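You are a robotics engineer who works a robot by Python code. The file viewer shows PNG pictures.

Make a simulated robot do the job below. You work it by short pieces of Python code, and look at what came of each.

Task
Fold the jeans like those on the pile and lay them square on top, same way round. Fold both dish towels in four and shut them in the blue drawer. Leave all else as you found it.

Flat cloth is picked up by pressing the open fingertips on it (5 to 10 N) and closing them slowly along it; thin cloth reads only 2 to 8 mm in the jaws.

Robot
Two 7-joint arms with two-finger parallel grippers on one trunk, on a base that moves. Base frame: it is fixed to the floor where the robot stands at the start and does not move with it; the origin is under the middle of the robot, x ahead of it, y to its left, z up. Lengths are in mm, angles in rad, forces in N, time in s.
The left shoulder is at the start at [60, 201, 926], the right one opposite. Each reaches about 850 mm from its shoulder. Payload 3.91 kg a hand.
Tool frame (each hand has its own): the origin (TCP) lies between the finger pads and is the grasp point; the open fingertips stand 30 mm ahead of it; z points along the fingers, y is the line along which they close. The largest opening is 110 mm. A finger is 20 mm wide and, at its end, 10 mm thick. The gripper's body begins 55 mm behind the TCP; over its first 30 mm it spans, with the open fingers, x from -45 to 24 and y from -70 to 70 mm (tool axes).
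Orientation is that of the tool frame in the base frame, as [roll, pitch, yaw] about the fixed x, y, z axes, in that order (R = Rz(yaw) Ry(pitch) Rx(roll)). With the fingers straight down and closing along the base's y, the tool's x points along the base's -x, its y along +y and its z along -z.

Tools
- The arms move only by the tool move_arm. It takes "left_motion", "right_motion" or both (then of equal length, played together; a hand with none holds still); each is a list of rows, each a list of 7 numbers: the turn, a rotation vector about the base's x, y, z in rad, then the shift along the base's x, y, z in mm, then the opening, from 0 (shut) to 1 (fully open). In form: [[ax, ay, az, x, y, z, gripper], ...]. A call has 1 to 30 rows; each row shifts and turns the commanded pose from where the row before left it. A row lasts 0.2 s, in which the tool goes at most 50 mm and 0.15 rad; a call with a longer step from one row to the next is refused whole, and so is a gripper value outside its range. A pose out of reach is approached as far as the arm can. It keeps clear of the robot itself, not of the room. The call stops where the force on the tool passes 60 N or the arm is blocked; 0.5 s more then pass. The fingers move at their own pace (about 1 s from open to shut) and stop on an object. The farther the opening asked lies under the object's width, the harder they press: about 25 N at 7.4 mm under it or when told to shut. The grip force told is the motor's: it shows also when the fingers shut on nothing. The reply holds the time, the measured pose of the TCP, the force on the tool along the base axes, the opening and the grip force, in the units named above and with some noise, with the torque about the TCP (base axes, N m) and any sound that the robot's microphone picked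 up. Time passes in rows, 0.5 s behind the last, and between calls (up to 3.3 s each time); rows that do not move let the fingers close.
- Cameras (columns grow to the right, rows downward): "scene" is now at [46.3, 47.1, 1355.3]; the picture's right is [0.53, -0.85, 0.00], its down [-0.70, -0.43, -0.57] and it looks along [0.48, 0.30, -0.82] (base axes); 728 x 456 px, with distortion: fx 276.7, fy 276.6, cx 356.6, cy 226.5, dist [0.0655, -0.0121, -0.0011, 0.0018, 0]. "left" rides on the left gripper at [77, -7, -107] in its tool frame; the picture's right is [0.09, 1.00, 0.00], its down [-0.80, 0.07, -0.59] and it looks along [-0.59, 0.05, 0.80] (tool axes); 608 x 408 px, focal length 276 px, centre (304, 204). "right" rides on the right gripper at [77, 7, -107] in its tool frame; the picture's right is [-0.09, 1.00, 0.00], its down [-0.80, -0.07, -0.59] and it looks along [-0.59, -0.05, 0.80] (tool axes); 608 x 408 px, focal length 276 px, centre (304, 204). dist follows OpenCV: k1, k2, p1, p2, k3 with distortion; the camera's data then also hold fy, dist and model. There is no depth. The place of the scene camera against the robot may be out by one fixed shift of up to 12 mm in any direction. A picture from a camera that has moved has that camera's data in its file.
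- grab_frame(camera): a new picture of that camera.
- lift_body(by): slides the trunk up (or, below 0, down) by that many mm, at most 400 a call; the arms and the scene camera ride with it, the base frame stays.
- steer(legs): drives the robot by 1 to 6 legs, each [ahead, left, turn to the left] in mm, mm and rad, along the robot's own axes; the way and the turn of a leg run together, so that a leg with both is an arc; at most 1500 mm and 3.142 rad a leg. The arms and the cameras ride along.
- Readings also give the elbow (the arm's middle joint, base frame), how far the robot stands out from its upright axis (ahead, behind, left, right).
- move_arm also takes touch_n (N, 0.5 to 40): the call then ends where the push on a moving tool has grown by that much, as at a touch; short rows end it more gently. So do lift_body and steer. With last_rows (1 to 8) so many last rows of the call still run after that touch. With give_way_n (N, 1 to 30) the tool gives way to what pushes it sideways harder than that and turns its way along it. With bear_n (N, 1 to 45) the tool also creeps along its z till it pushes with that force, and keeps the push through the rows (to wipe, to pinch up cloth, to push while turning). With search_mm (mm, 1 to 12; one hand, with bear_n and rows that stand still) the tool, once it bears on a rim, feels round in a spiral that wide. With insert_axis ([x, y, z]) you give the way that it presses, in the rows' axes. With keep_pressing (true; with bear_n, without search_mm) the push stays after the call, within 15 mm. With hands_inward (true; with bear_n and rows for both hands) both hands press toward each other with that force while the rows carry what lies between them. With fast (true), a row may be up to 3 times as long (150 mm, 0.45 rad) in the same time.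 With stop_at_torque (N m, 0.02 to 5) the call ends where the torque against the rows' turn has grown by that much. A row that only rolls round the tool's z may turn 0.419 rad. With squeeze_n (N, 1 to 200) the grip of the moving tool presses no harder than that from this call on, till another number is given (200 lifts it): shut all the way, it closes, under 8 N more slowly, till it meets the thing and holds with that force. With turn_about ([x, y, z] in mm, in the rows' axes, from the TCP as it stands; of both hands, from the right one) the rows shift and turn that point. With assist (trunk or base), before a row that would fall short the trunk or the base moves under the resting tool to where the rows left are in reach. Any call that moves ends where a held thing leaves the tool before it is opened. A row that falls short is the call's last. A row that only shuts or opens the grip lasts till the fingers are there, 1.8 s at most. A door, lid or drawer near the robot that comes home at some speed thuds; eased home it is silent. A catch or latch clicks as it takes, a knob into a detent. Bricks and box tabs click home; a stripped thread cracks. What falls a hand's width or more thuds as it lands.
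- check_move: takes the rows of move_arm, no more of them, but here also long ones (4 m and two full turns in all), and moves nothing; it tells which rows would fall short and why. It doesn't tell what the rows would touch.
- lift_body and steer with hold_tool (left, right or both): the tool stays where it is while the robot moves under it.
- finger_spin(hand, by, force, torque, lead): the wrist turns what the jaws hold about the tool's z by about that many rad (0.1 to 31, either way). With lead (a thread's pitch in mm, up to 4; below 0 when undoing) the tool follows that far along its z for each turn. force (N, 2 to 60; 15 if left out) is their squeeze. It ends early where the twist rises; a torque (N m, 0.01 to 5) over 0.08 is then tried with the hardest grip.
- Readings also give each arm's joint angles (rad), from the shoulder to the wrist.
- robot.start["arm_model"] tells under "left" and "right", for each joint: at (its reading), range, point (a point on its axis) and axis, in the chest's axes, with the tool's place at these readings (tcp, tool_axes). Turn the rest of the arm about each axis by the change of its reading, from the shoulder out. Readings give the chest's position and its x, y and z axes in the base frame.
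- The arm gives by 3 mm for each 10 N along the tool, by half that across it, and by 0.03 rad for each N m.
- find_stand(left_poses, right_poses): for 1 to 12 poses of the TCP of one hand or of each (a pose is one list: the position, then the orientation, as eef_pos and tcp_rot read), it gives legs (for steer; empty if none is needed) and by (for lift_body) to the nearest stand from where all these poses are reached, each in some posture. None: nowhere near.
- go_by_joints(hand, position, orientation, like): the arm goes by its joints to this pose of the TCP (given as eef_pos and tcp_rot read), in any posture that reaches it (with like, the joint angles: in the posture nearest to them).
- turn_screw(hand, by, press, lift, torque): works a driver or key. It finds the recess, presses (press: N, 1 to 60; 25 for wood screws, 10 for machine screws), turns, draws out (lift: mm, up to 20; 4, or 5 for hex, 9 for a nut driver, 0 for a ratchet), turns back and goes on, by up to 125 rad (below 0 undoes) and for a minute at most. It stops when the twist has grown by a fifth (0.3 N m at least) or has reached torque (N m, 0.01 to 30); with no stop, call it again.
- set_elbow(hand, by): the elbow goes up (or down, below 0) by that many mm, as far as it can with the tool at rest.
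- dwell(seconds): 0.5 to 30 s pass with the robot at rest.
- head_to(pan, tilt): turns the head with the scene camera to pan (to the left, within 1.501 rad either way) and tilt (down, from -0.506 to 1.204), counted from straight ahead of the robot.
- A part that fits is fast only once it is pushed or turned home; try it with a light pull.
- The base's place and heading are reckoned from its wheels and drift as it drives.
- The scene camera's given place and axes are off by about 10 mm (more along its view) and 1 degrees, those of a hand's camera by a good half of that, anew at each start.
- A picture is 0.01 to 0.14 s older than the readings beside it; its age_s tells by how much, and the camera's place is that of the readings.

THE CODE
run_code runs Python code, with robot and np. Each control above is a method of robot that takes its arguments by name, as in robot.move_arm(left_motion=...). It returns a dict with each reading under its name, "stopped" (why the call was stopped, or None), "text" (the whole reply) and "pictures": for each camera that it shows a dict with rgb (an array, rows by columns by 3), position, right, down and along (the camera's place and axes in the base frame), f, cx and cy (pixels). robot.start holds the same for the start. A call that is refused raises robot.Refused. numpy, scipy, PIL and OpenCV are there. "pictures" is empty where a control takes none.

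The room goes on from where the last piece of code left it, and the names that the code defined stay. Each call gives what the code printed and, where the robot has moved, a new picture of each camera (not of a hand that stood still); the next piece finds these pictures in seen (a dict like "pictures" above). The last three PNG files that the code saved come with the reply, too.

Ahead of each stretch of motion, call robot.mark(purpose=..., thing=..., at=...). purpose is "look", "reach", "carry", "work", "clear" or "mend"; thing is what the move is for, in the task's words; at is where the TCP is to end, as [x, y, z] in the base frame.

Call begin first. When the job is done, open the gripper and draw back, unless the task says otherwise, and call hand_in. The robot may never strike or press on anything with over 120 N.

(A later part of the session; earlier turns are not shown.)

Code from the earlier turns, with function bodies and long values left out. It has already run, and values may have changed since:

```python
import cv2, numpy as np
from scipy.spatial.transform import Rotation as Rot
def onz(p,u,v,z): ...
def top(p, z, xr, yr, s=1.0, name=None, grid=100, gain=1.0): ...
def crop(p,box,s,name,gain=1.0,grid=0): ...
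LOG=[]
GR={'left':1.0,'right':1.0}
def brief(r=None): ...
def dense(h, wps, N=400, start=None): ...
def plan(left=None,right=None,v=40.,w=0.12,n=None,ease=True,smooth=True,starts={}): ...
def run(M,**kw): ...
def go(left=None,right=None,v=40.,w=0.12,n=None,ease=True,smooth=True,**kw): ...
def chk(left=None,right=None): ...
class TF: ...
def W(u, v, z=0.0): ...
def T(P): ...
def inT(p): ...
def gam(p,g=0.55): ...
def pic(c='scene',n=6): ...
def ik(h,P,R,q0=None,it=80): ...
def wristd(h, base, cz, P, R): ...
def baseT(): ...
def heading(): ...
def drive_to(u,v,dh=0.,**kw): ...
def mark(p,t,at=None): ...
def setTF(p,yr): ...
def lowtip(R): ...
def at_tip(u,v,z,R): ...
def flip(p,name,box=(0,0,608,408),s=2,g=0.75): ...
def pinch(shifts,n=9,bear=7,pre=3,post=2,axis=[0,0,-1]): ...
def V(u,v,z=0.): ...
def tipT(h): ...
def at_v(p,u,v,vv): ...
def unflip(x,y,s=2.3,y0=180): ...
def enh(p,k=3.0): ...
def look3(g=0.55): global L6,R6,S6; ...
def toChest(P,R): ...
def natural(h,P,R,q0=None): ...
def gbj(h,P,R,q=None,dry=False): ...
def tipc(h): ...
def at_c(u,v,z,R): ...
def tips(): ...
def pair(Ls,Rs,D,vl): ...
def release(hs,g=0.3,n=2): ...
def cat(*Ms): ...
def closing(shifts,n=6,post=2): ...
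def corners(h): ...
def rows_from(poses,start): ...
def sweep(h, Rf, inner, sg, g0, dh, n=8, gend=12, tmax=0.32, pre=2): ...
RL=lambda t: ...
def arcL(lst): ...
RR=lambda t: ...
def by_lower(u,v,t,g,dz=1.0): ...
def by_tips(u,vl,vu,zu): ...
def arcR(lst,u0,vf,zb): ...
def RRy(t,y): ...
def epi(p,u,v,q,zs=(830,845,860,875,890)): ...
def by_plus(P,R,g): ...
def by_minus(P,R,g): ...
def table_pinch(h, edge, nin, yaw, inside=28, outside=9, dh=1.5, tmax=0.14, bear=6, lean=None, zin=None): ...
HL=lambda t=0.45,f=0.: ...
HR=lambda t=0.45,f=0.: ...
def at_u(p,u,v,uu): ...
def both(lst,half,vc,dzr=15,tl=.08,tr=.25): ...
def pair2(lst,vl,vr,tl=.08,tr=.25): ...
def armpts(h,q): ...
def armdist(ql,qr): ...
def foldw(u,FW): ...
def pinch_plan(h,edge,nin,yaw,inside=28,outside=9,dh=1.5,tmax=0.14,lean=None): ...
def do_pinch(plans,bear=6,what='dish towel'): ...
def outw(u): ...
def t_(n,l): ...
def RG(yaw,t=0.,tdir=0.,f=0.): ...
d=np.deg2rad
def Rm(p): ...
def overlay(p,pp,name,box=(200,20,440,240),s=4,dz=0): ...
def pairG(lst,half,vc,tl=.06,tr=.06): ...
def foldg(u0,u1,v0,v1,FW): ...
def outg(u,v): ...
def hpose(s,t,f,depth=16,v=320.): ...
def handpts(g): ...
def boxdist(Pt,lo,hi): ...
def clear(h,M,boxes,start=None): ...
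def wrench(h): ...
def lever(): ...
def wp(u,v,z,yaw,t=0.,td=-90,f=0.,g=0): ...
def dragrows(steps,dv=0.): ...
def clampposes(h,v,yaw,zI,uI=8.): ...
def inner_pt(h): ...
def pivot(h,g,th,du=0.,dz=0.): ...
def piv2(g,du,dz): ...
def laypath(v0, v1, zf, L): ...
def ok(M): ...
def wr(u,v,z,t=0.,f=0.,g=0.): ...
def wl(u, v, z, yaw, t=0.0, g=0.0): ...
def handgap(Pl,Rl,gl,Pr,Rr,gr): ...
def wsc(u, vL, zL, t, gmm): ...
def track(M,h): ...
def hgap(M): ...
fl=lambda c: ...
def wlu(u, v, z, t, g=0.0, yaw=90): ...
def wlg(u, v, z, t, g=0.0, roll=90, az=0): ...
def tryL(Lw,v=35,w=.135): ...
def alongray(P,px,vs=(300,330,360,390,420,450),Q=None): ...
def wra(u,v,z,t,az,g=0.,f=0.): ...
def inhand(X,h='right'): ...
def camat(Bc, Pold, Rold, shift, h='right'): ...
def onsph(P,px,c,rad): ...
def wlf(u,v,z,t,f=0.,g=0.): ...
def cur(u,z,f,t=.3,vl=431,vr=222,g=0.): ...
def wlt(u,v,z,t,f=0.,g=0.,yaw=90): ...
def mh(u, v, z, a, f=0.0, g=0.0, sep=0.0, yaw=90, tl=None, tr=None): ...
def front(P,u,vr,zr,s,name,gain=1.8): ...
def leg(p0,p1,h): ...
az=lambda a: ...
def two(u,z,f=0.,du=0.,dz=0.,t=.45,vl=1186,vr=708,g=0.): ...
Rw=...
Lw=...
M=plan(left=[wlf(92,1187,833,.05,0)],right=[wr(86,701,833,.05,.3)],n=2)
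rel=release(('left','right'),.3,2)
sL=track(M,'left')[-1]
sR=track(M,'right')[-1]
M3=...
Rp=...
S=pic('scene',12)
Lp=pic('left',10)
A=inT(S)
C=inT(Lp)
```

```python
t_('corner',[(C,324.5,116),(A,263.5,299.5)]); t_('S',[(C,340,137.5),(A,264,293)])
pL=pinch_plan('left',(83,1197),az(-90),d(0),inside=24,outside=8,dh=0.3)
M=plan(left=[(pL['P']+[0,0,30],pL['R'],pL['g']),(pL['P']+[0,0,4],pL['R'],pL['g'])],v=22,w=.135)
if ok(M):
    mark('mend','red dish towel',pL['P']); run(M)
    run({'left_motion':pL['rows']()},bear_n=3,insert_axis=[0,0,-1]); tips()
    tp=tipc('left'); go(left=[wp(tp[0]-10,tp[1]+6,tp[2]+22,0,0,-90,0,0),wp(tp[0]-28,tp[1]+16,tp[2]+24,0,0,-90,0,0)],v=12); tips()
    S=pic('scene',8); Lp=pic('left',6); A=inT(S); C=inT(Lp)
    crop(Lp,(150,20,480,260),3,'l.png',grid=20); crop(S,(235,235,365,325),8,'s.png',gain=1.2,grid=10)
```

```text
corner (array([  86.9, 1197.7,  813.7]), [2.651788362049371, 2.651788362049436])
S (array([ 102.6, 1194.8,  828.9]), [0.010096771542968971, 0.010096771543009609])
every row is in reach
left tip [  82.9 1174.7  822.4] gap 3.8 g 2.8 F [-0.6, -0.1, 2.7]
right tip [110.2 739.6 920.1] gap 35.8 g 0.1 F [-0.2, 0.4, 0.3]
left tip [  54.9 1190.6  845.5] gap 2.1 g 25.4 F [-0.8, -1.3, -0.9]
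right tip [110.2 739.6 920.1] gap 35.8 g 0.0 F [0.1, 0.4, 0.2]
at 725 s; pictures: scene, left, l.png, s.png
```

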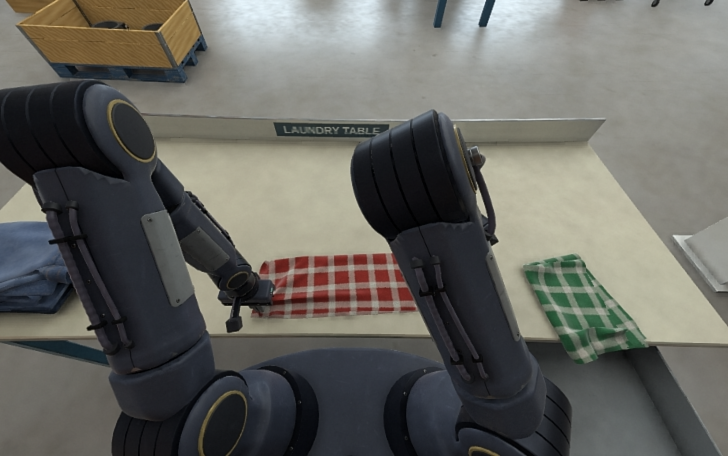

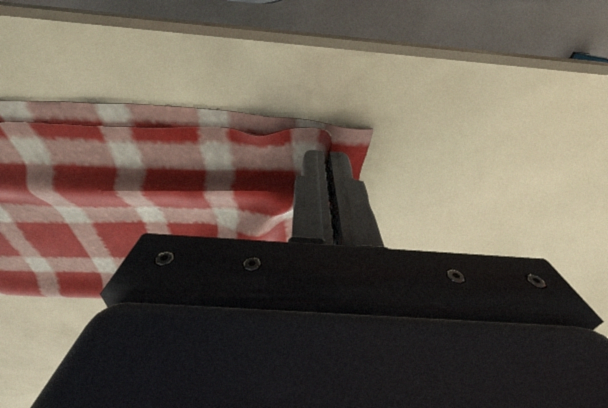

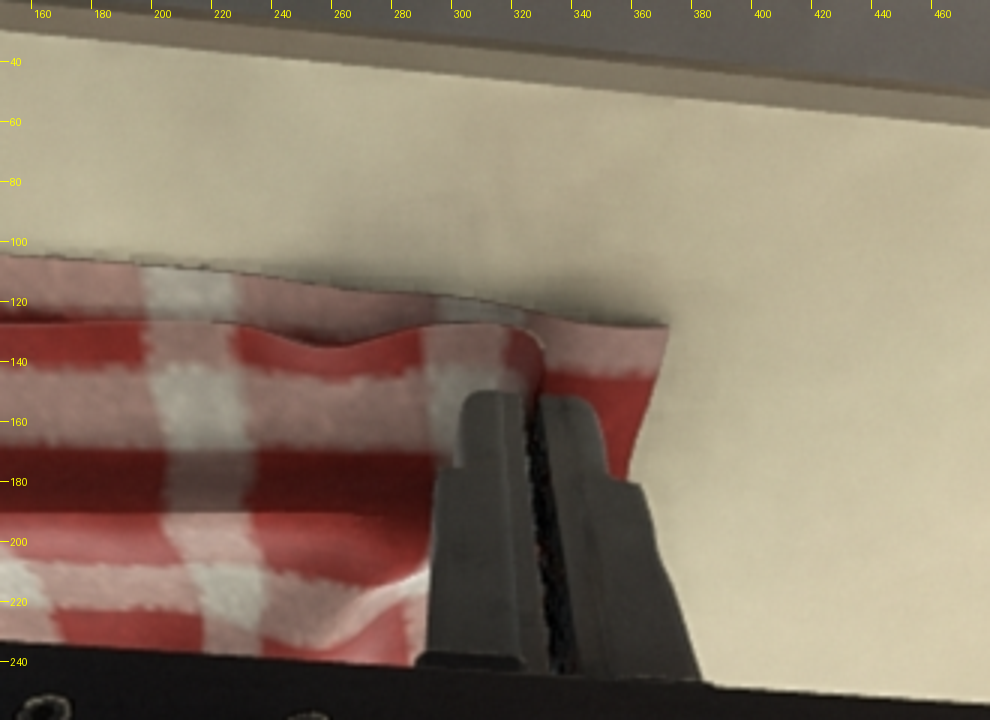

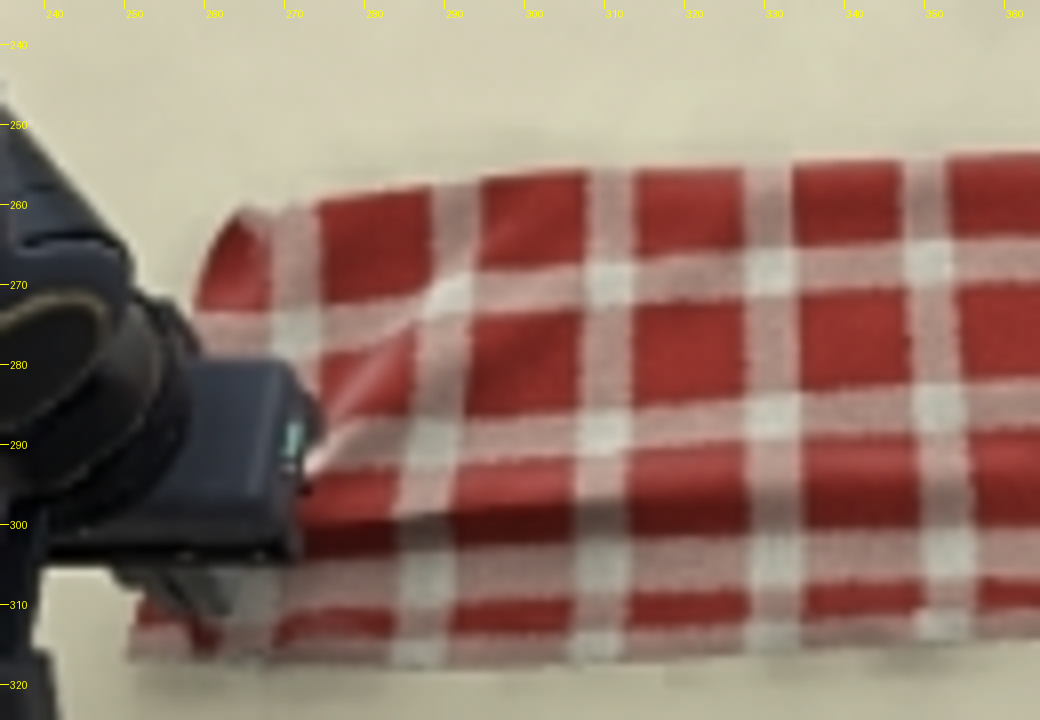

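```python
print([onz(C,*p,821) for p in ((372,128),(357,178),(310,119),(210,109),(150,104))], onz(A,250.3,317,821))
print('top edge',[onz(C,*p,z) for p,z in (((310,128),840),((255,134),832),((210,127),824),((150,126),823))])
top(inT(gam(S,.8)),823,(0,330),(660,1260),2,'s.png',50)
```

```text
[array([  38.6, 1219.6,  821. ]), array([  74.4, 1217.8,  821. ]), array([  36.6, 1181.3,  821. ]), array([  36.3, 1122.1,  821. ]), array([  36.6, 1087.4,  821. ])] [  39.4 1220.   821. ]
top edge [array([  35. , 1180.9,  840. ]), array([  44.6, 1150. ,  832. ]), array([  46.1, 1121.8,  824. ]), array([  49.3, 1085.4,  823. ])]
at 725 s; pictures: s.png
```

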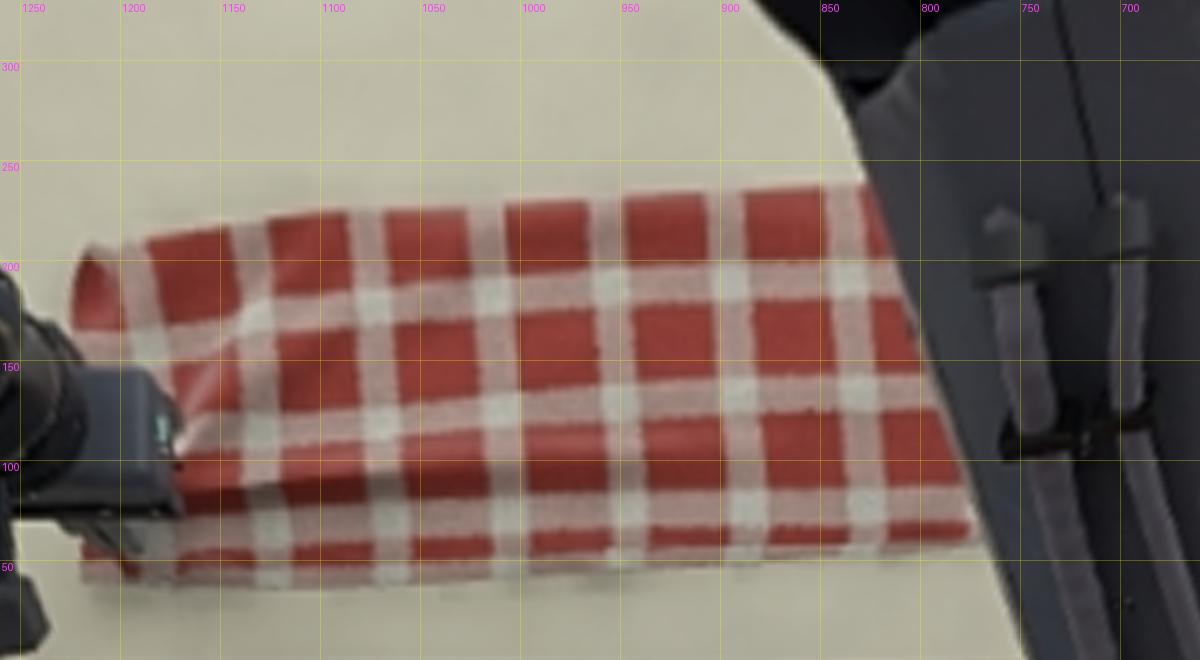

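```python
pL=pinch_plan('left',(58,1219),az(-90),d(0),inside=31,outside=10,dh=2.8,lean=(0.05,0))
Rh=wp(192,1195,870,180,0,-90,-.05,.4)
Lw=[wp(57,1190,832,0,0,-90,.03,0),wp(58,1190,825,0,0,-90,.05,0),(pL['P']+[0,0,1.5],pL['R'],pL['g'])]
Rw=[wp(190,900,925,140,.15,90,0,.4),wp(215,1080,905,175,.1,90,0,.4),Rh]
M=plan(left=Lw,right=Rw,v=38,w=.13); print(len(M['left_motion']),hgap(M))
rest_L=[wp(58,1170,940,0,0,-90,.05),wp(62,990,1060,0,0,-90,.05),wp(70,820,960,0,0,-90,.05),wp(78,715,835,0,0,-90,.05)]
rest_R=[wp(192,1170,940,180,0,-90,-.05),wp(200,990,1060,180,0,-90,-.05),wp(212,820,960,180,0,-90,-.05),wp(222,715,835,180,0,-90,-.05)]
chk(left=Lw+[Lw[-1]]+rest_L,right=Rw+[wp(190,1205,821,180,0,-90,-.05)]+rest_R); ok(M)
```

```text
15 [297, 272, 244, 217, 191, 163, 133, 105, 79, 59, 48, 42, 37, 27, 25]
left hand would fall short: row 6, 7 (row 6: the arm would meet the other arm; short by 109.0 mm and 0.0 rad; no clear posture reaches the last pose from here; it does with the base -100.0 mm ahead and 0.0 to the left and the trunk moved by -300.0; with assist the robot looks for a place from which the rows are in reach)
every row is in reach
at 725 s; pictures: scene
```

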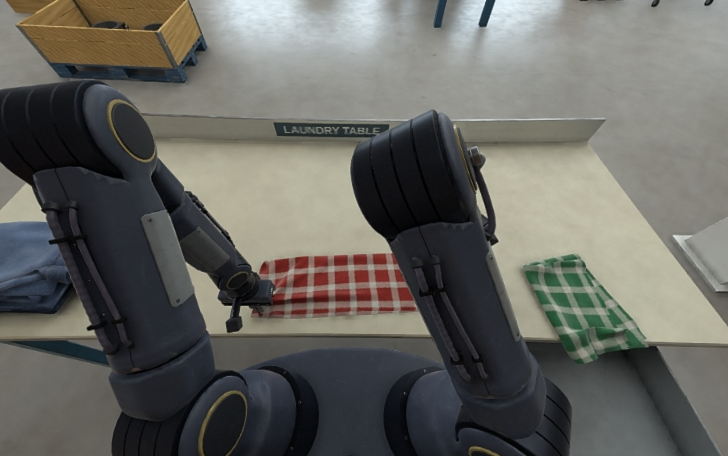

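```python
for r in LOG:
    if 225<r['t']<300:
        b=r['robot x, y, heading']; o=[]
        for h in ('left','right'):
            R=Rot.from_euler('xyz',r[h+'_tcp_rot']); Rt=(Rot.from_euler('z',-TF.a)*R).as_matrix()
            o.append((T(np.array(r[h+'_eef_pos'])+30*R.as_matrix()[:,2]).round().astype(int).tolist(),'z',Rt[:,2].round(1).tolist(),'x',Rt[:,0].round(1).tolist(),r[h+'_finger_gap']))
        print(r['t'],T([b[0],b[1],0])[:2].round().tolist(),*o)
```

```text
225.6 [-268.0, 512.0] ([165, 453, 821], 'z', [-0.0, -0.1, -1.0], 'x', [-1.0, 0.3, -0.0], 2.2) ([227, 354, 922], 'z', [0.0, 0.5, -0.9], 'x', [-0.0, -0.9, -0.5], 2.1)
229.9 [-268.0, 512.0] ([165, 631, 1188], 'z', [-0.0, -0.4, -0.9], 'x', [0.0, 0.9, -0.4], 1.9) ([165, 400, 1190], 'z', [0.0, 0.4, -0.9], 'x', [-0.0, -0.9, -0.4], 2.1)
233.1 [-268.0, 512.0] ([170, 648, 1400], 'z', [0.0, -0.4, -0.9], 'x', [0.0, 0.9, -0.4], 1.9) ([169, 369, 1400], 'z', [0.0, 0.4, -0.9], 'x', [-0.0, -0.9, -0.4], 2.1)
235.7 [-231.0, 734.0] ([205, 874, 1400], 'z', [-0.0, -0.4, -0.9], 'x', [0.0, 0.9, -0.4], 1.9) ([204, 594, 1400], 'z', [0.0, 0.4, -0.9], 'x', [-0.0, -0.9, -0.4], 2.1)
238.3 [-231.0, 734.0] ([60, 885, 1345], 'z', [0.0, -0.1, -1.0], 'x', [0.0, 1.0, -0.1], 1.9) ([59, 583, 1360], 'z', [0.0, 0.3, -1.0], 'x', [-0.0, -1.0, -0.3], 2.1)
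245.0 [-231.0, 734.0] ([396, 890, 1074], 'z', [-0.0, -0.1, -1.0], 'x', [0.0, 1.0, -0.1], 1.9) ([394, 576, 1089], 'z', [0.0, 0.2, -1.0], 'x', [-0.0, -1.0, -0.2], 2.1)
250.1 [-231.0, 734.0] ([107, 910, 910], 'z', [0.5, -0.1, -0.8], 'x', [0.0, 1.0, -0.1], 1.9) ([97, 589, 936], 'z', [0.5, 0.2, -0.8], 'x', [0.1, -1.0, -0.2], 2.1)
253.5 [-231.0, 734.0] ([317, 908, 1041], 'z', [0.1, -0.1, -1.0], 'x', [0.0, 1.0, -0.1], 1.9) ([310, 589, 1058], 'z', [0.1, 0.2, -1.0], 'x', [0.0, -1.0, -0.2], 2.1)
257.5 [-231.0, 734.0] ([85, 910, 838], 'z', [0.3, -0.1, -0.9], 'x', [0.0, 1.0, -0.1], 1.9) ([61, 590, 838], 'z', [0.3, 0.2, -0.9], 'x', [0.1, -1.0, -0.2], 2.1)
261.4 [-231.0, 734.0] ([121, 959, 925], 'z', [0.1, -0.1, -1.0], 'x', [0.0, 1.0, -0.1], 37.0) ([109, 560, 925], 'z', [0.0, 0.1, -1.0], 'x', [0.0, -1.0, -0.1], 37.1)
263.5 [-231.0, 734.0] ([121, 959, 925], 'z', [0.1, -0.1, -1.0], 'x', [0.0, 1.0, -0.1], 37.0) ([68, 571, 965], 'z', [-0.0, 0.1, -1.0], 'x', [-1.0, 0.0, 0.0], 37.1)
267.3 [-231.0, 734.0] ([288, 570, 965], 'z', [0.0, 0.1, -1.0], 'x', [-1.0, 0.0, -0.0], 37.0) ([68, 571, 965], 'z', [-0.0, 0.1, -1.0], 'x', [-1.0, 0.0, 0.0], 37.1)
269.1 [-231.0, 734.0] ([288, 570, 865], 'z', [0.0, 0.1, -1.0], 'x', [-1.0, 0.0, 0.0], 37.0) ([68, 570, 865], 'z', [-0.0, 0.1, -1.0], 'x', [-1.0, 0.0, 0.0], 37.1)
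270.5 [-231.0, 734.0] ([287, 572, 822], 'z', [-0.0, 0.1, -1.0], 'x', [-1.0, 0.0, 0.0], 37.0) ([67, 572, 822], 'z', [-0.0, 0.1, -1.0], 'x', [-1.0, 0.0, 0.0], 37.1)
273.3 [-231.0, 734.0] ([287, 584, 822], 'z', [0.0, 0.2, -1.0], 'x', [-1.0, 0.0, -0.0], 3.8) ([68, 588, 822], 'z', [0.0, 0.2, -1.0], 'x', [-1.0, 0.0, -0.0], 2.6)
275.7 [-231.0, 734.0] ([289, 717, 942], 'z', [-0.0, 0.1, -1.0], 'x', [-1.0, 0.0, 0.0], 3.7) ([68, 716, 944], 'z', [-0.0, 0.0, -1.0], 'x', [-1.0, 0.0, 0.0], 2.6)
279.4 [-231.0, 734.0] ([289, 896, 852], 'z', [0.0, -0.3, -0.9], 'x', [-1.0, -0.0, -0.0], 3.7) ([69, 896, 852], 'z', [0.0, -0.3, -1.0], 'x', [-1.0, 0.0, -0.0], 2.6)
280.3 [-231.0, 734.0] ([289, 910, 834], 'z', [-0.0, -0.4, -0.9], 'x', [-1.0, 0.0, 0.0], 3.7) ([70, 911, 835], 'z', [-0.0, -0.4, -0.9], 'x', [-1.0, 0.0, 0.0], 2.6)
283.5 [-231.0, 734.0] ([289, 954, 901], 'z', [0.0, -0.2, -1.0], 'x', [-1.0, -0.0, -0.0], 26.6) ([71, 954, 899], 'z', [-0.0, -0.3, -1.0], 'x', [-1.0, 0.0, 0.0], 28.2)
287.8 [-231.0, 734.0] ([255, 788, 1000], 'z', [-0.0, 0.0, -1.0], 'x', [-1.0, 0.0, 0.0], 56.2) ([214, 499, 1000], 'z', [0.0, 0.0, -1.0], 'x', [-1.0, 0.0, -0.0], 53.3)
290.1 [-255.0, 448.0] ([233, 500, 1000], 'z', [-0.0, 0.0, -1.0], 'x', [-1.0, 0.0, 0.0], 56.2) ([191, 211, 1000], 'z', [0.0, 0.0, -1.0], 'x', [-1.0, 0.0, -0.0], 53.3)
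296.9 [-255.0, 448.0] ([334, 573, 878], 'z', [0.0, -0.4, -0.9], 'x', [0.2, 0.9, -0.4], 50.1) ([384, 411, 915], 'z', [0.2, -0.4, -0.9], 'x', [1.0, 0.1, 0.2], 47.4)
at 725 s; pictures: none, as the robot has not moved
```

```python
def chkq(left,right):
    M={}
    for h,x in (('left',left),('right',right)):
        P,Rs,G=dense(h,x); M[h+'_motion']=[[*map(float,(Rs[i+1]*Rs[i].inv()).as_rotvec()),*map(float,P[i+1]-P[i]),float(G[i+1])] for i in range(len(P)-1)]
    return robot.check_move(**M)['text'][:170]
preL=Lw+[Lw[-1]]; preR=Rw+[wp(190,1205,821,180,0,-90,-.05)]
path=[(1150,885),(1070,975),(950,1010),(830,975),(745,885),(712,835)]
for fl_,fr_,tl_,tr_ in ((.05,-.05,0,0),(.25,-.25,0,0),(.05,-.35,0,0),(.15,-.2,.35,.35),(.25,-.25,.35,.35),(.0,-.3,.5,.3),(-.1,-.4,.4,0),(.3,-.1,.5,.0)):
    L=[wp(58+20*i/5,v,z,0,tl_*min(1,(i+1)/3),-90,fl_) for i,(v,z) in enumerate(path)]
    R=[wp(192+28*i/5,v+10,z,180,tr_*min(1,(i+1)/3),90,fr_) for i,(v,z) in enumerate(path)]
    print(fl_,fr_,tl_,tr_,chkq(preL+L,preR+R))
```

```text
0.05 -0.05 0 0 left hand would fall short: row 6, 7 (row 6: the arm would meet the other arm; short by 31.0 mm and 0.0 rad; no clear posture reaches the last pose from here; it does wit
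0.25 -0.25 0 0 left hand would fall short: row 8 (row 8: the arm would meet the other arm; short by 95.0 mm and 0.0 rad; no clear posture reaches the last pose from here; it does with t
0.05 -0.35 0 0 every row is in reach
0.15 -0.2 0.35 0.35 every row is in reach
0.25 -0.25 0.35 0.35 every row is in reach
0.0 -0.3 0.5 0.3 every row is in reach
-0.1 -0.4 0.4 0 every row is in reach
0.3 -0.1 0.5 0.0 left hand would fall short: row 10 (row 10: the arm would meet the robot's body; short by 59.0 mm and 0.0 rad; the last pose is in reach with the trunk moved by -50.0 mm;
at 725 s; pictures: scene
```

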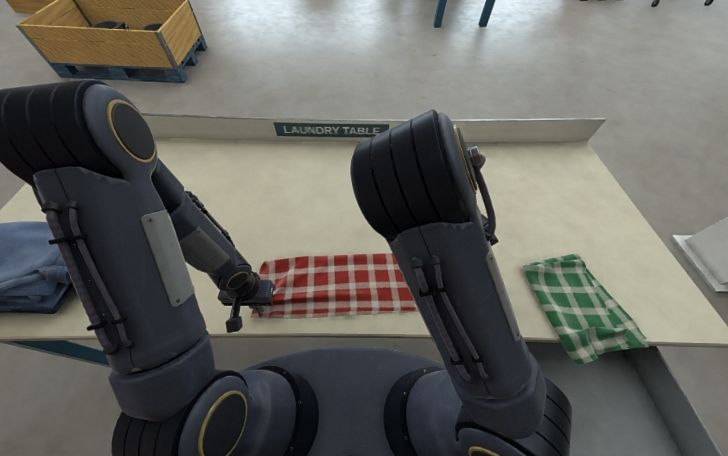

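```python
mark('reach','red dish towel',pL['P']); run(M); 
mark('work','red dish towel',pL['P']); run({'left_motion':pL['rows']()},bear_n=6,insert_axis=[0,0,-1]); brief(); tips()
Rp=pic('right',6); Lp=pic('left',6); B=inT(Rp); C=inT(Lp)
top(inT(gam(Rp,.8)),823,(100,260),(1110,1270),5,'r.png',20); crop(Lp,(220,60,420,240),5,'l.png',grid=20,gain=1.4)
```

```text
t 731.7 stopped: None | base [225.0, 976.2, -0.042] chest z 1144.6
  left [536.4, 1209.9, 851.9] [-2.999, 0.045, 3.105] F [-0.4, 0.0, 5.7] gap 5.0 g 5.4 elb [533.0, 1260.0, 1367.0]
  right [674.0, 1205.3, 899.0] [-3.138, 0.049, -0.052] F [0.3, 0.4, 0.1] gap 42.9 g 0.1 elb [435.0, 1058.0, 1230.0]
  >> left_mean force [-0.8, 0.31, 5.51]
  >> right_mean force [0.24, 0.44, 0.1]
  >> left joints allow a turn about the tool's z of [1.745, -4.887]
left tip [  57.2 1189.4  822.2] gap 5.0 g 5.4 F [-0.4, 0.0, 5.7]
right tip [ 192.  1195.5  869. ] gap 42.9 g 0.1 F [0.3, 0.4, 0.1]
at 732 s; pictures: scene, right, left, r.png, l.png
```

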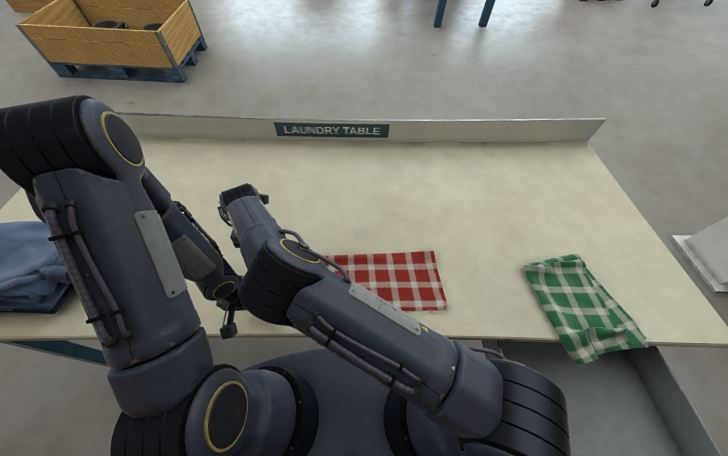

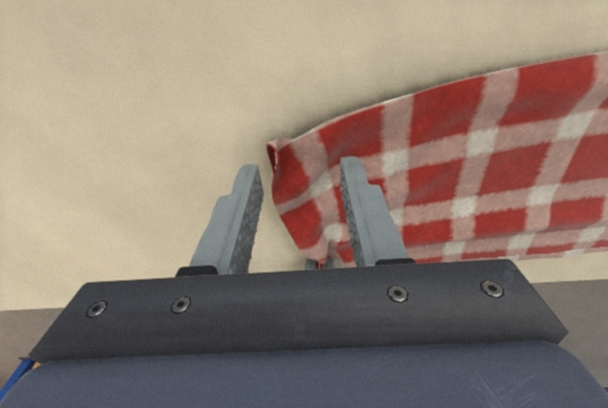

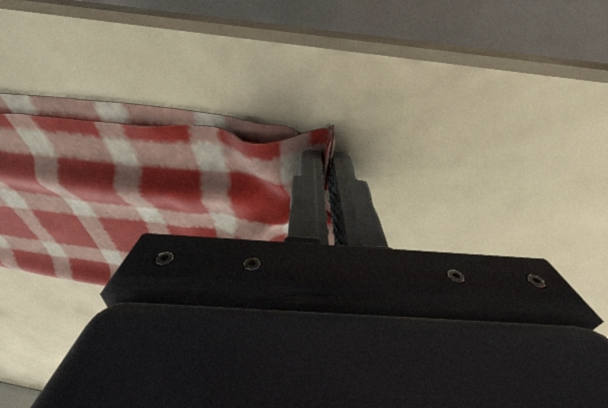

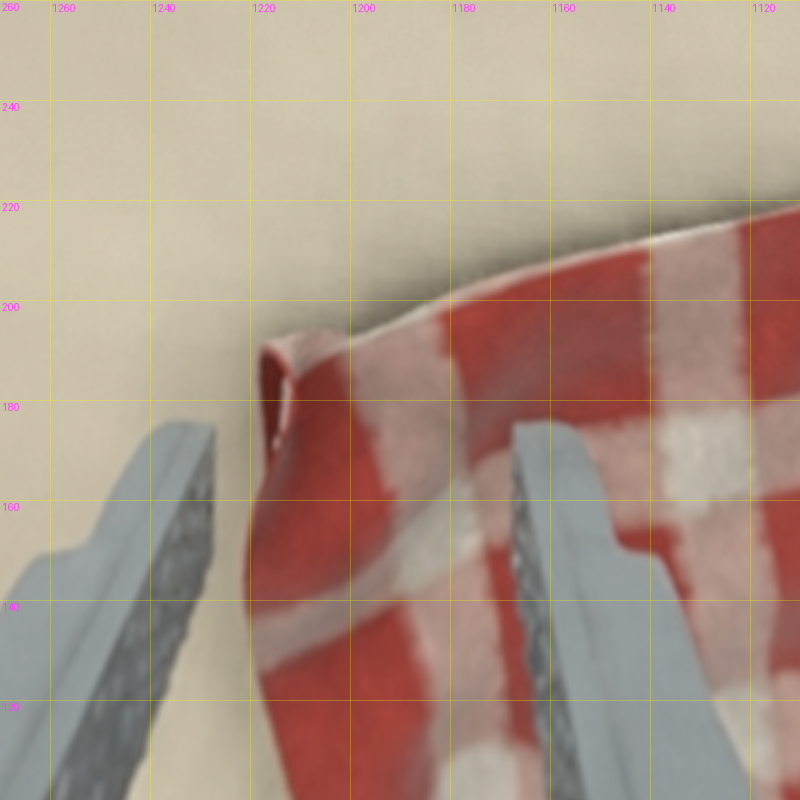

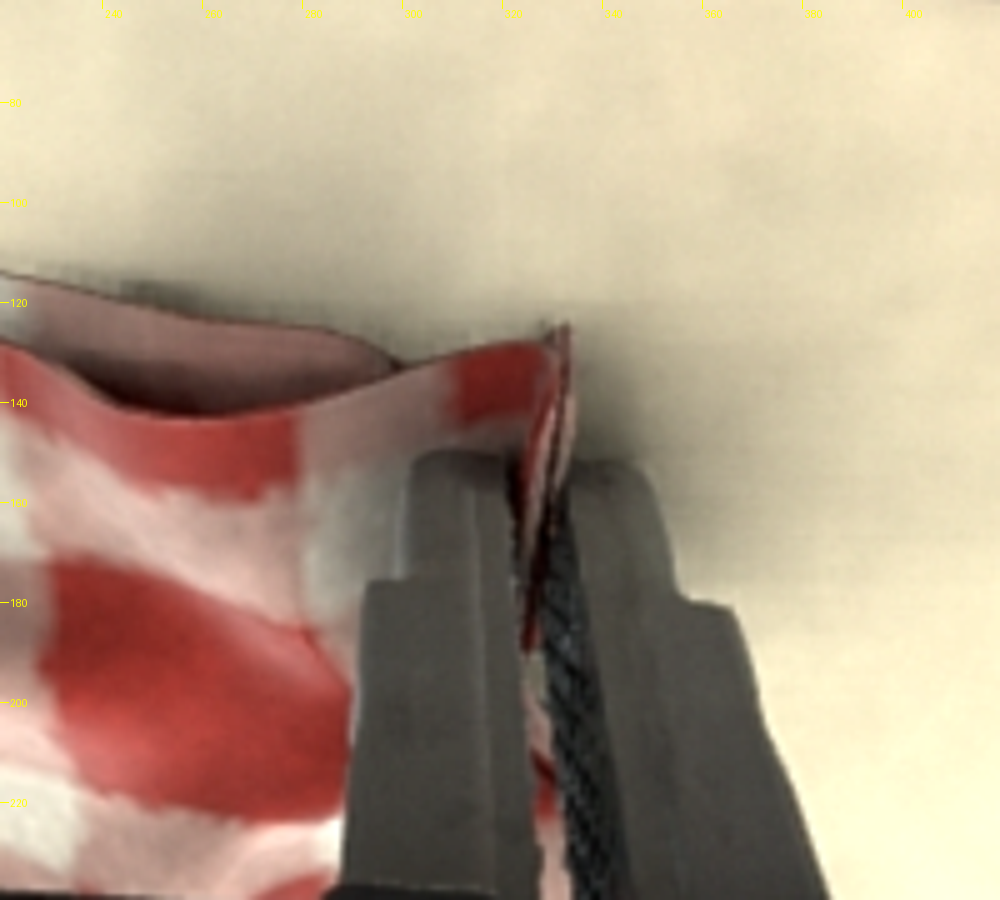

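```python
pR=pinch_plan('right',(180,1216),az(-90),d(180),inside=30,outside=11,dh=2.6,lean=(0.17,np.pi))
Lw=[wp(57,1189,826,0,0,-90,.12,0),wp(57,1189,826,0,0,-90,.15,0)]
M=plan(left=Lw,right=[(pR['P']+[0,0,22],pR['R'],pR['g']),(pR['P']+[0,0,3],pR['R'],pR['g'])],v=16,w=.1); print(len(M['left_motion']),hgap(M))
if ok(M) and min(hgap(M))>15:
    mark('reach','red dish towel',pR['P']); run(M)
    mark('work','red dish towel',pR['P']); run({'right_motion':pR['rows']()},bear_n=6,insert_axis=[0,0,-1]); tips()
    tp=tipc('right')
    M=plan(left=[wp(55,1170,862,0,0,-90,.15,0)],right=[wp(tp[0]+4,1170,862,180,0,-90,-.17,0)],v=18)
    M['left_motion'].insert(0,[0]*6+[0.]); M['right_motion'].insert(0,[0]*6+[0.])
    run(M); brief(); tips()
    Rp=pic('right',6); Lp=pic('left',6); crop(Rp,(200,40,480,260),3.6,'r.png',grid=20,gain=1.2); crop(Lp,(150,40,430,260),3.6,'l.png',grid=20,gain=1.4)
```

```text
4 [27, 35, 37, 38]
every row is in reach
left tip [  57.2 1189.1  823.9] gap 4.0 g 3.5 F [-0.4, -1.1, 0.0]
right tip [ 179.7 1188.3  823.1] gap 3.0 g 25.0 F [-0.7, 1.4, 5.1]
t 736.3 stopped: None | base [225.0, 976.2, -0.042] chest z 1144.5
  left [534.1, 1206.0, 853.9] [-3.115, 0.112, 3.096] F [-0.2, -1.1, -0.2] gap 4.0 g 3.8 elb [551.0, 1153.0, 1362.0]
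  right [665.7, 1194.9, 863.3] [3.044, 0.168, -0.059] F [-0.4, 0.6, 0.4] gap 3.0 g 25.1 elb [458.0, 1053.0, 1186.0]
  >> left hand out of reach, approached as far as the arm can row 2 (row 2: the arm would meet the robot's body; short by 14.0 mm and 0.017 rad)
  >> left joints allow a turn about the tool's z of [0.175, 0.0]
  >> right joints allow a turn about the tool's z of [2.094, -3.665]
left tip [  57.1 1188.9  824.1] gap 4.0 g 3.8 F [-0.2, -1.1, -0.2]
right tip [ 180.7 1181.7  833.9] gap 3.0 g 25.1 F [-0.4, 0.6, 0.4]
at 736 s; pictures: scene, right, left, r.png, l.png
```

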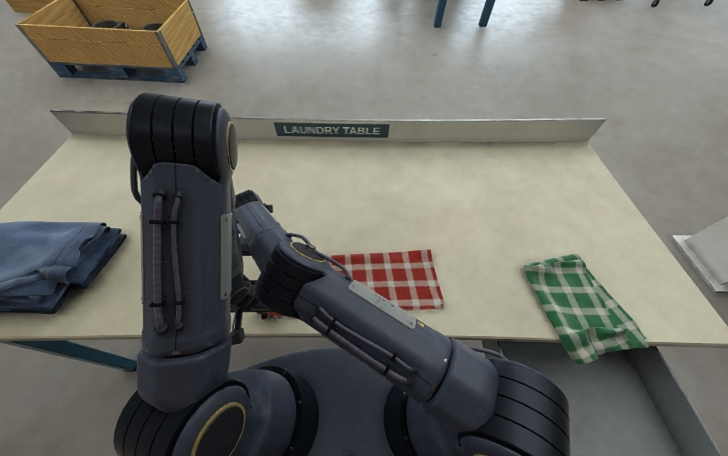

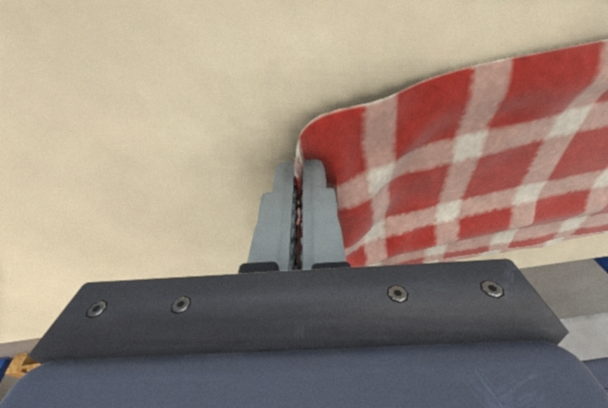

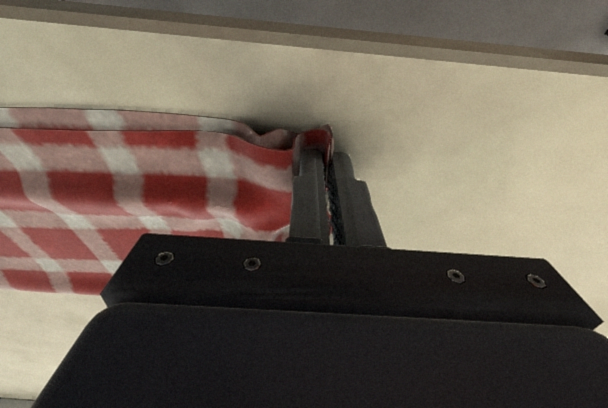

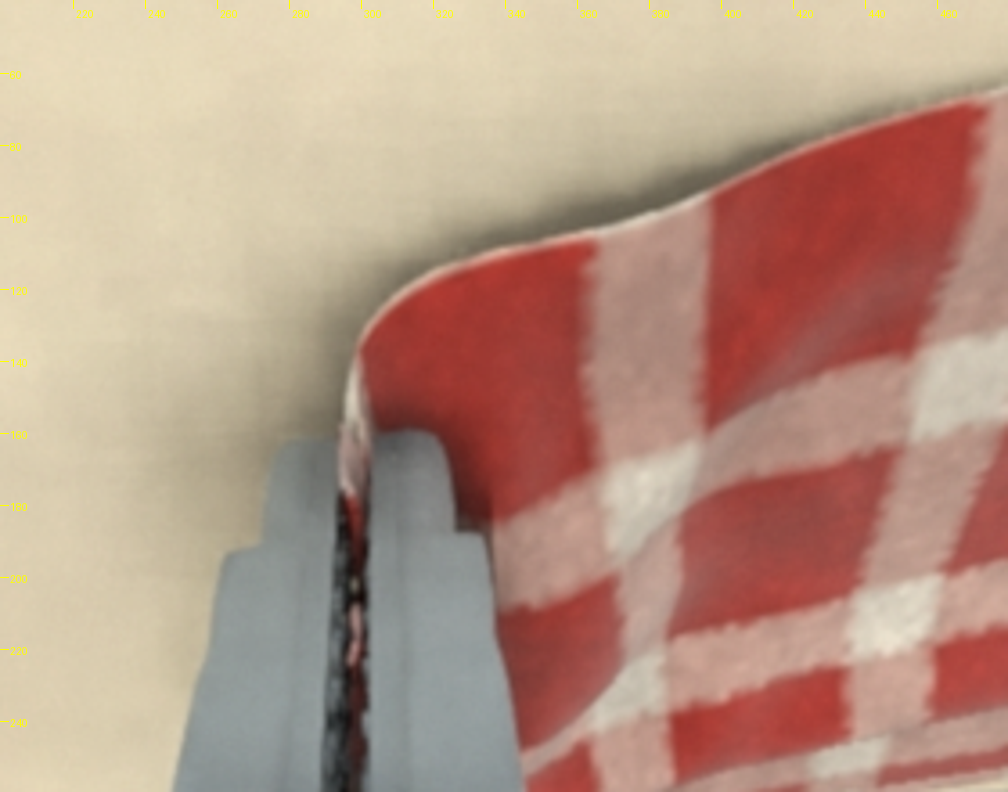

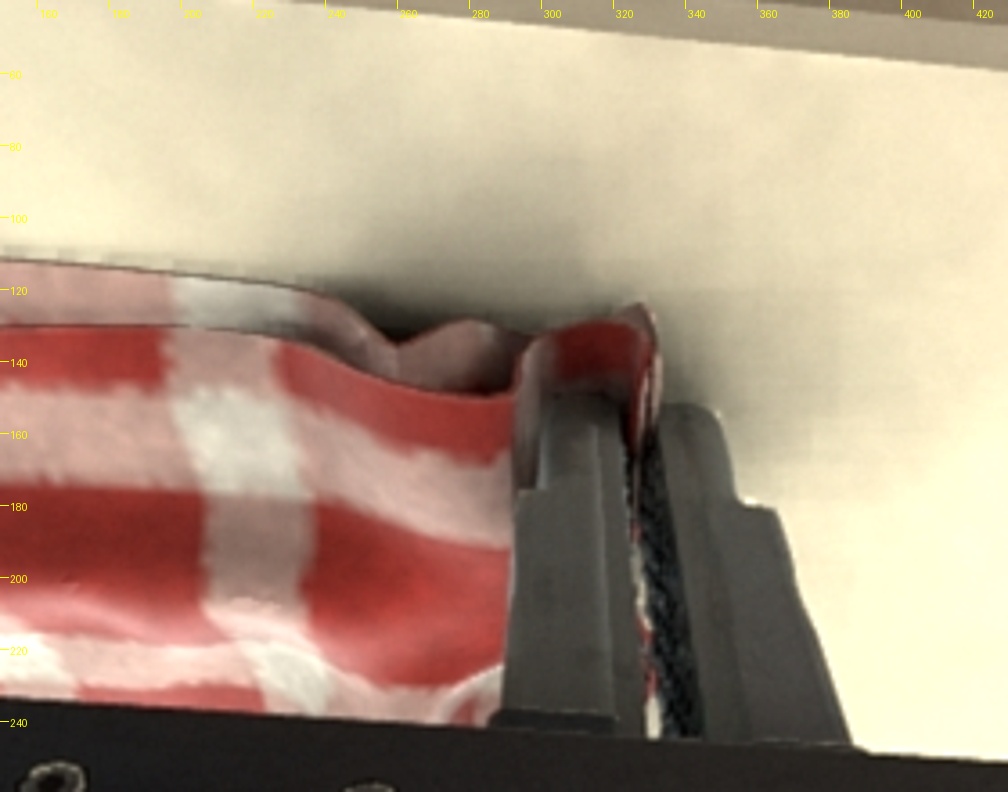

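```python
S=pic('scene',10); A=inT(S); top(inT(gam(S,.8)),822,(20,280),(650,950),3.4,'s.png',20)
def foldpath(endL,endR,fl_,fr_,tl_,tr_,uo=10):
    vf=(1189+endL[1])/2; Lh=1189-vf
    prof=[(.86,52),(.5,150),(0,192),(-.5,158),(-.83,75),(-1,14)]
    L=[];R=[]
    for i,(x,z) in enumerate(prof):
        a=(1-x)/2; k=min(1,(i+1)/3); bump=uo*np.sin(np.pi*min(1,a*1.5+.15))
        L.append(wp(57+(endL[0]-57)*a+bump,vf+Lh*x,822+z,0,tl_*k,-90,fl_))
        R.append(wp(184+(endR[0]-184)*a+bump,vf+Lh*x+(endR[1]-endL[1])*a,822+z,180,tr_*k,90,fr_))
    return L,R
for var in ((0,-.2,0,0),(0,-.3,0,0),(0,-.2,.2,.2),(0,-.25,.3,.3),(-.05,-.3,.1,.3),(.03,-.22,.3,.35)):
    L,R=foldpath((82,716),(210,720),*var); Mx=plan(left=L,right=R,v=30)
    print(var,len(Mx['left_motion']),min(hgap(Mx)),robot.check_move(**Mx)['text'][:150])
```

```text
(0, -0.2, 0, 0) 25 28 left hand would fall short: row 9, 12 (row 9: the arm would meet the other arm; short by 10.0 mm and 0.0 rad; the last pose is in reach with the trunk
(0, -0.3, 0, 0) 25 35 left hand would fall short: row 10 (row 10: the arm would meet the other arm; short by 12.0 mm and 0.0 rad; the last pose is in reach with the trunk m
(0, -0.2, 0.2, 0.2) 25 26 every row is in reach
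(0, -0.25, 0.3, 0.3) 25 32 every row is in reach
(-0.05, -0.3, 0.1, 0.3) 25 31 every row is in reach
(0.03, -0.22, 0.3, 0.35) 25 33 every row is in reach
at 736 s; pictures: scene, s.png
```

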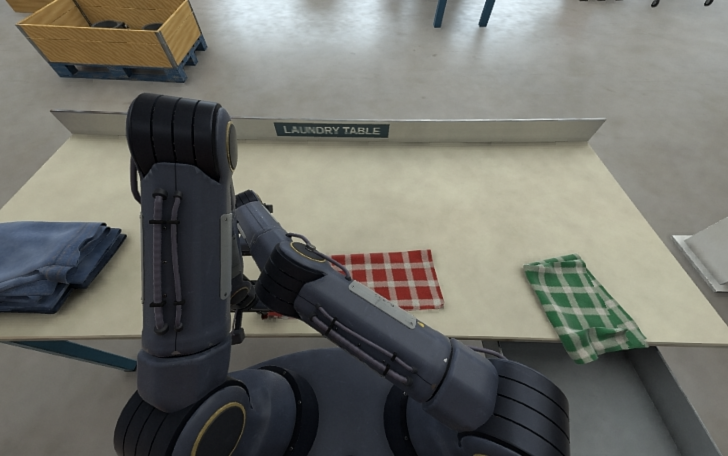

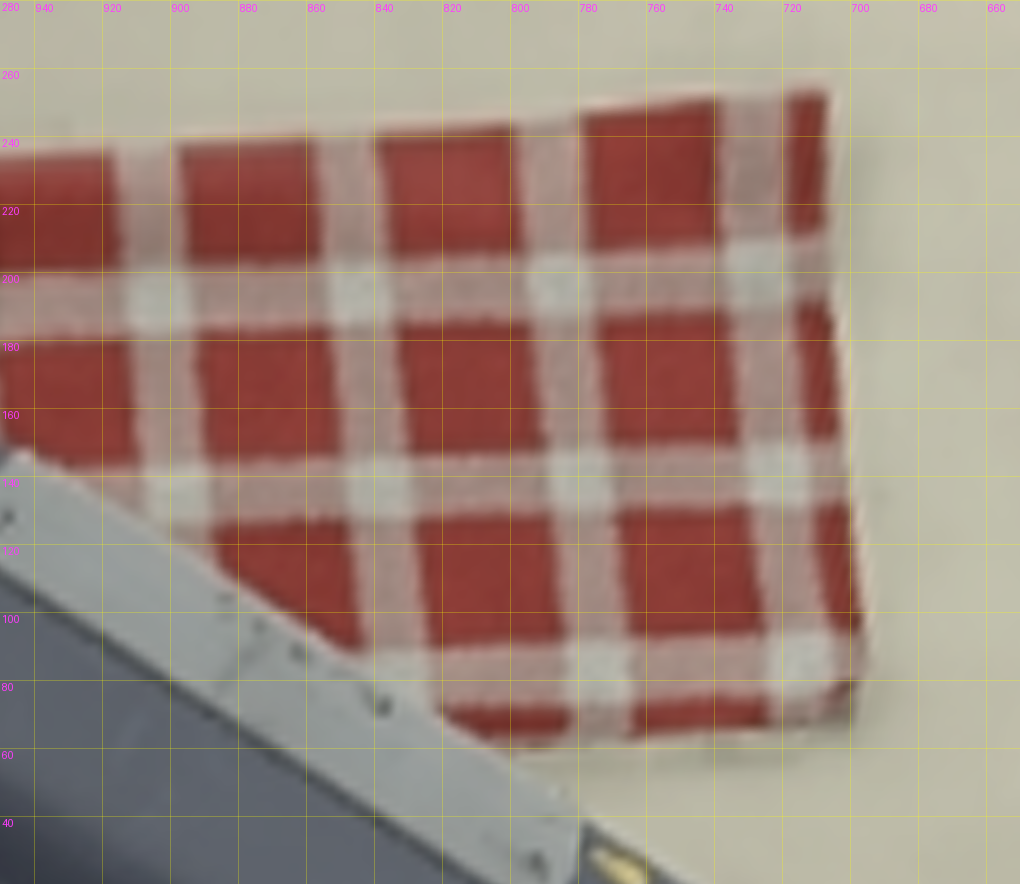

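```python
def foldpath(endL,endR,fl_,fr_,tl_,tr_,uo=8):
    vf=(1189+endL[1])/2; Lh=1189-vf
    prof=[(.86,52),(.5,150),(0,215),(-.48,192),(-.8,122),(-.95,62),(-1,20)]
    L=[];R=[]
    for i,(x,z) in enumerate(prof):
        a=(1-x)/2; k=min(1,(i+1)/3); bump=uo*np.sin(np.pi*min(1,a*1.5+.15))
        L.append(wp(57+(endL[0]-57)*a+bump,vf+Lh*x,822+z,0,tl_*k*(1 if i<4 else .7),-90,fl_))
        R.append(wp(185+(endR[0]-185)*a+bump,vf+Lh*x+(endR[1]-endL[1])*a,822+z,180,tr_*k,90,fr_))
    return L,R
best=None
for var in ((0,-.2,.2,.2),(0,-.25,.3,.3),(-.05,-.3,.2,.3),(.03,-.25,.4,.35),(0,-.35,.4,.35)):
    L,R=foldpath((85,725),(216,732),*var); Mx=plan(left=L,right=R,v=30); t=robot.check_move(**Mx)['text']
    print(var,len(Mx['left_motion']),min(hgap(Mx)),t[:150])
    if 'every row is in reach' in t: best=(Mx,L,R); break
if best:
    mark('work','red dish towel',best[1][-1][0]); run(best[0]); brief(); tips()
    S=pic('scene',6);Rp=pic('right',6); Lp=pic('left',6); top(inT(gam(S,.8)),824,(20,280),(650,1020),2.8,'s.png',20)
```

```text
(0, -0.2, 0.2, 0.2) 26 28 every row is in reach
t 741.9 stopped: None | base [225.0, 976.2, -0.042] chest z 1144.6
  left [544.8, 742.0, 872.2] [-3.005, 0.002, 3.103] F [2.7, -0.9, -0.5] gap 4.0 g 4.1 elb [514.0, 978.0, 1308.0]
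  right [679.8, 733.1, 870.5] [-2.944, 0.209, -0.045] F [-3.3, 0.2, 0.8] gap 3.0 g 25.5 elb [566.0, 812.0, 1314.0]
  >> left joints allow a turn about the tool's z of [4.712, -1.396]
  >> right joints allow a turn about the tool's z of [0.698, -2.618]
left tip [ 85.6 722.6 842.5] gap 4.0 g 4.1 F [2.7, -0.9, -0.5]
right tip [214.7 729.8 841.7] gap 3.0 g 25.5 F [-3.3, 0.2, 0.8]
at 742 s; pictures: scene, right, left, s.png
```

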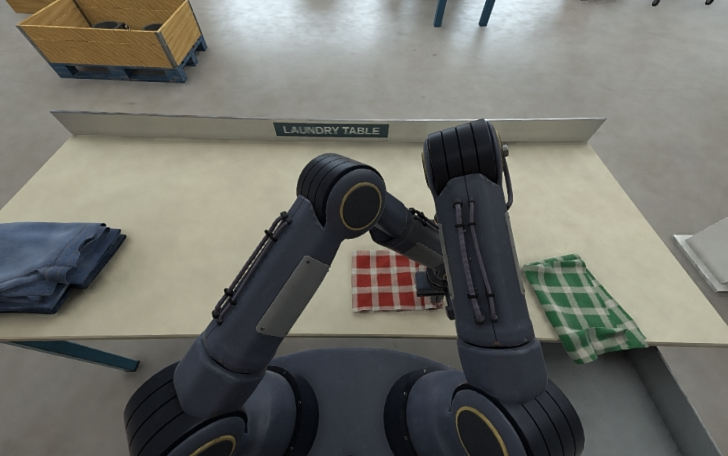

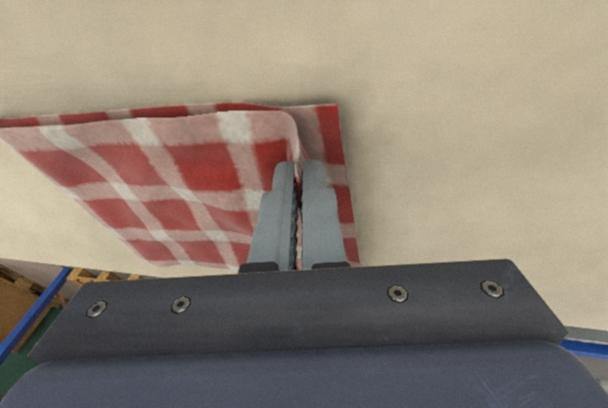

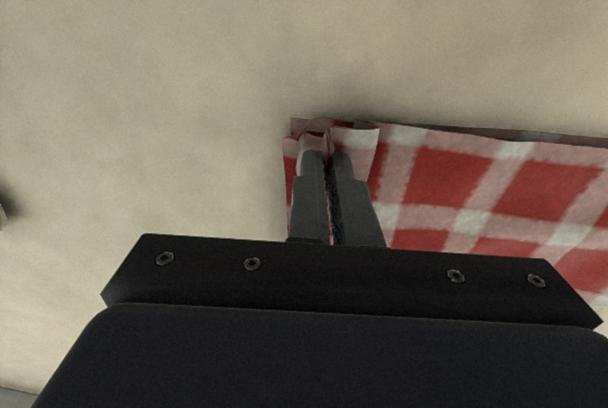

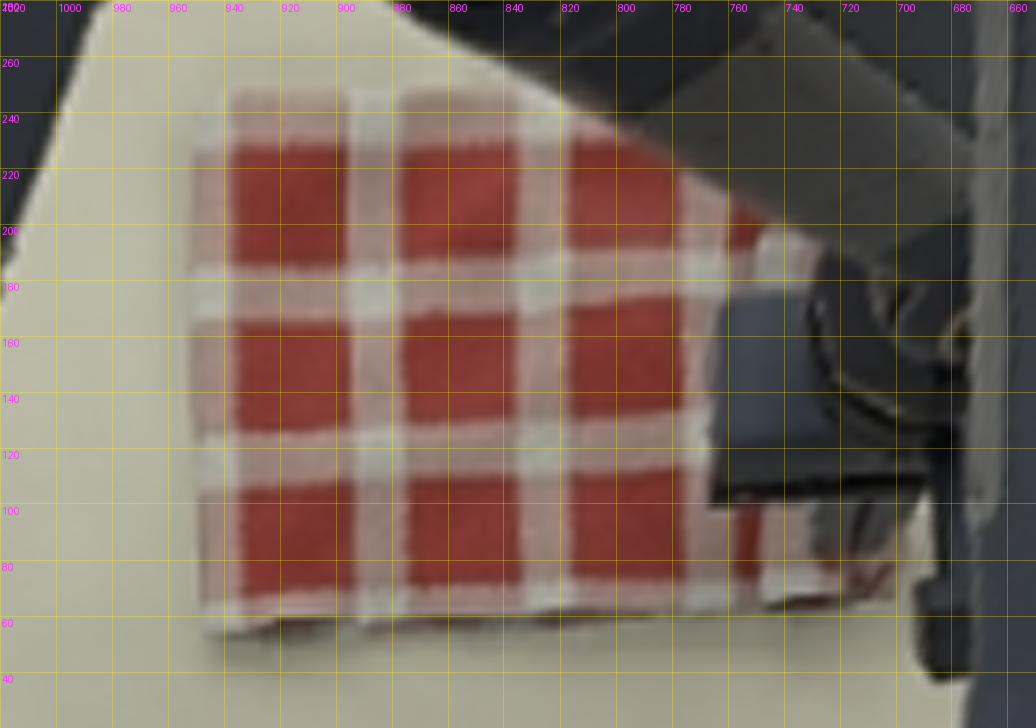

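```python
Lp=pic('left',12); Rp=pic('right',8); B=inT(Rp); C=inT(Lp)
crop(Lp,(260,95,460,245),5.5,'l.png',grid=10,gain=1.9); crop(Rp,(180,80,380,270),5,'r.png',grid=10,gain=1.3)
print(onz(C,291,117,821),onz(C,283,137,823),onz(B,338,104,822),onz(B,357,262,822),onz(B,280,112,838))
```

```text
[ 67.6 698.7 821. ] [ 80.  694.9 823. ] [246.1 708.7 822. ] [ 93.4 696.1 822. ] [251.7 733.8 838. ]
at 742 s; pictures: l.png, r.png
```

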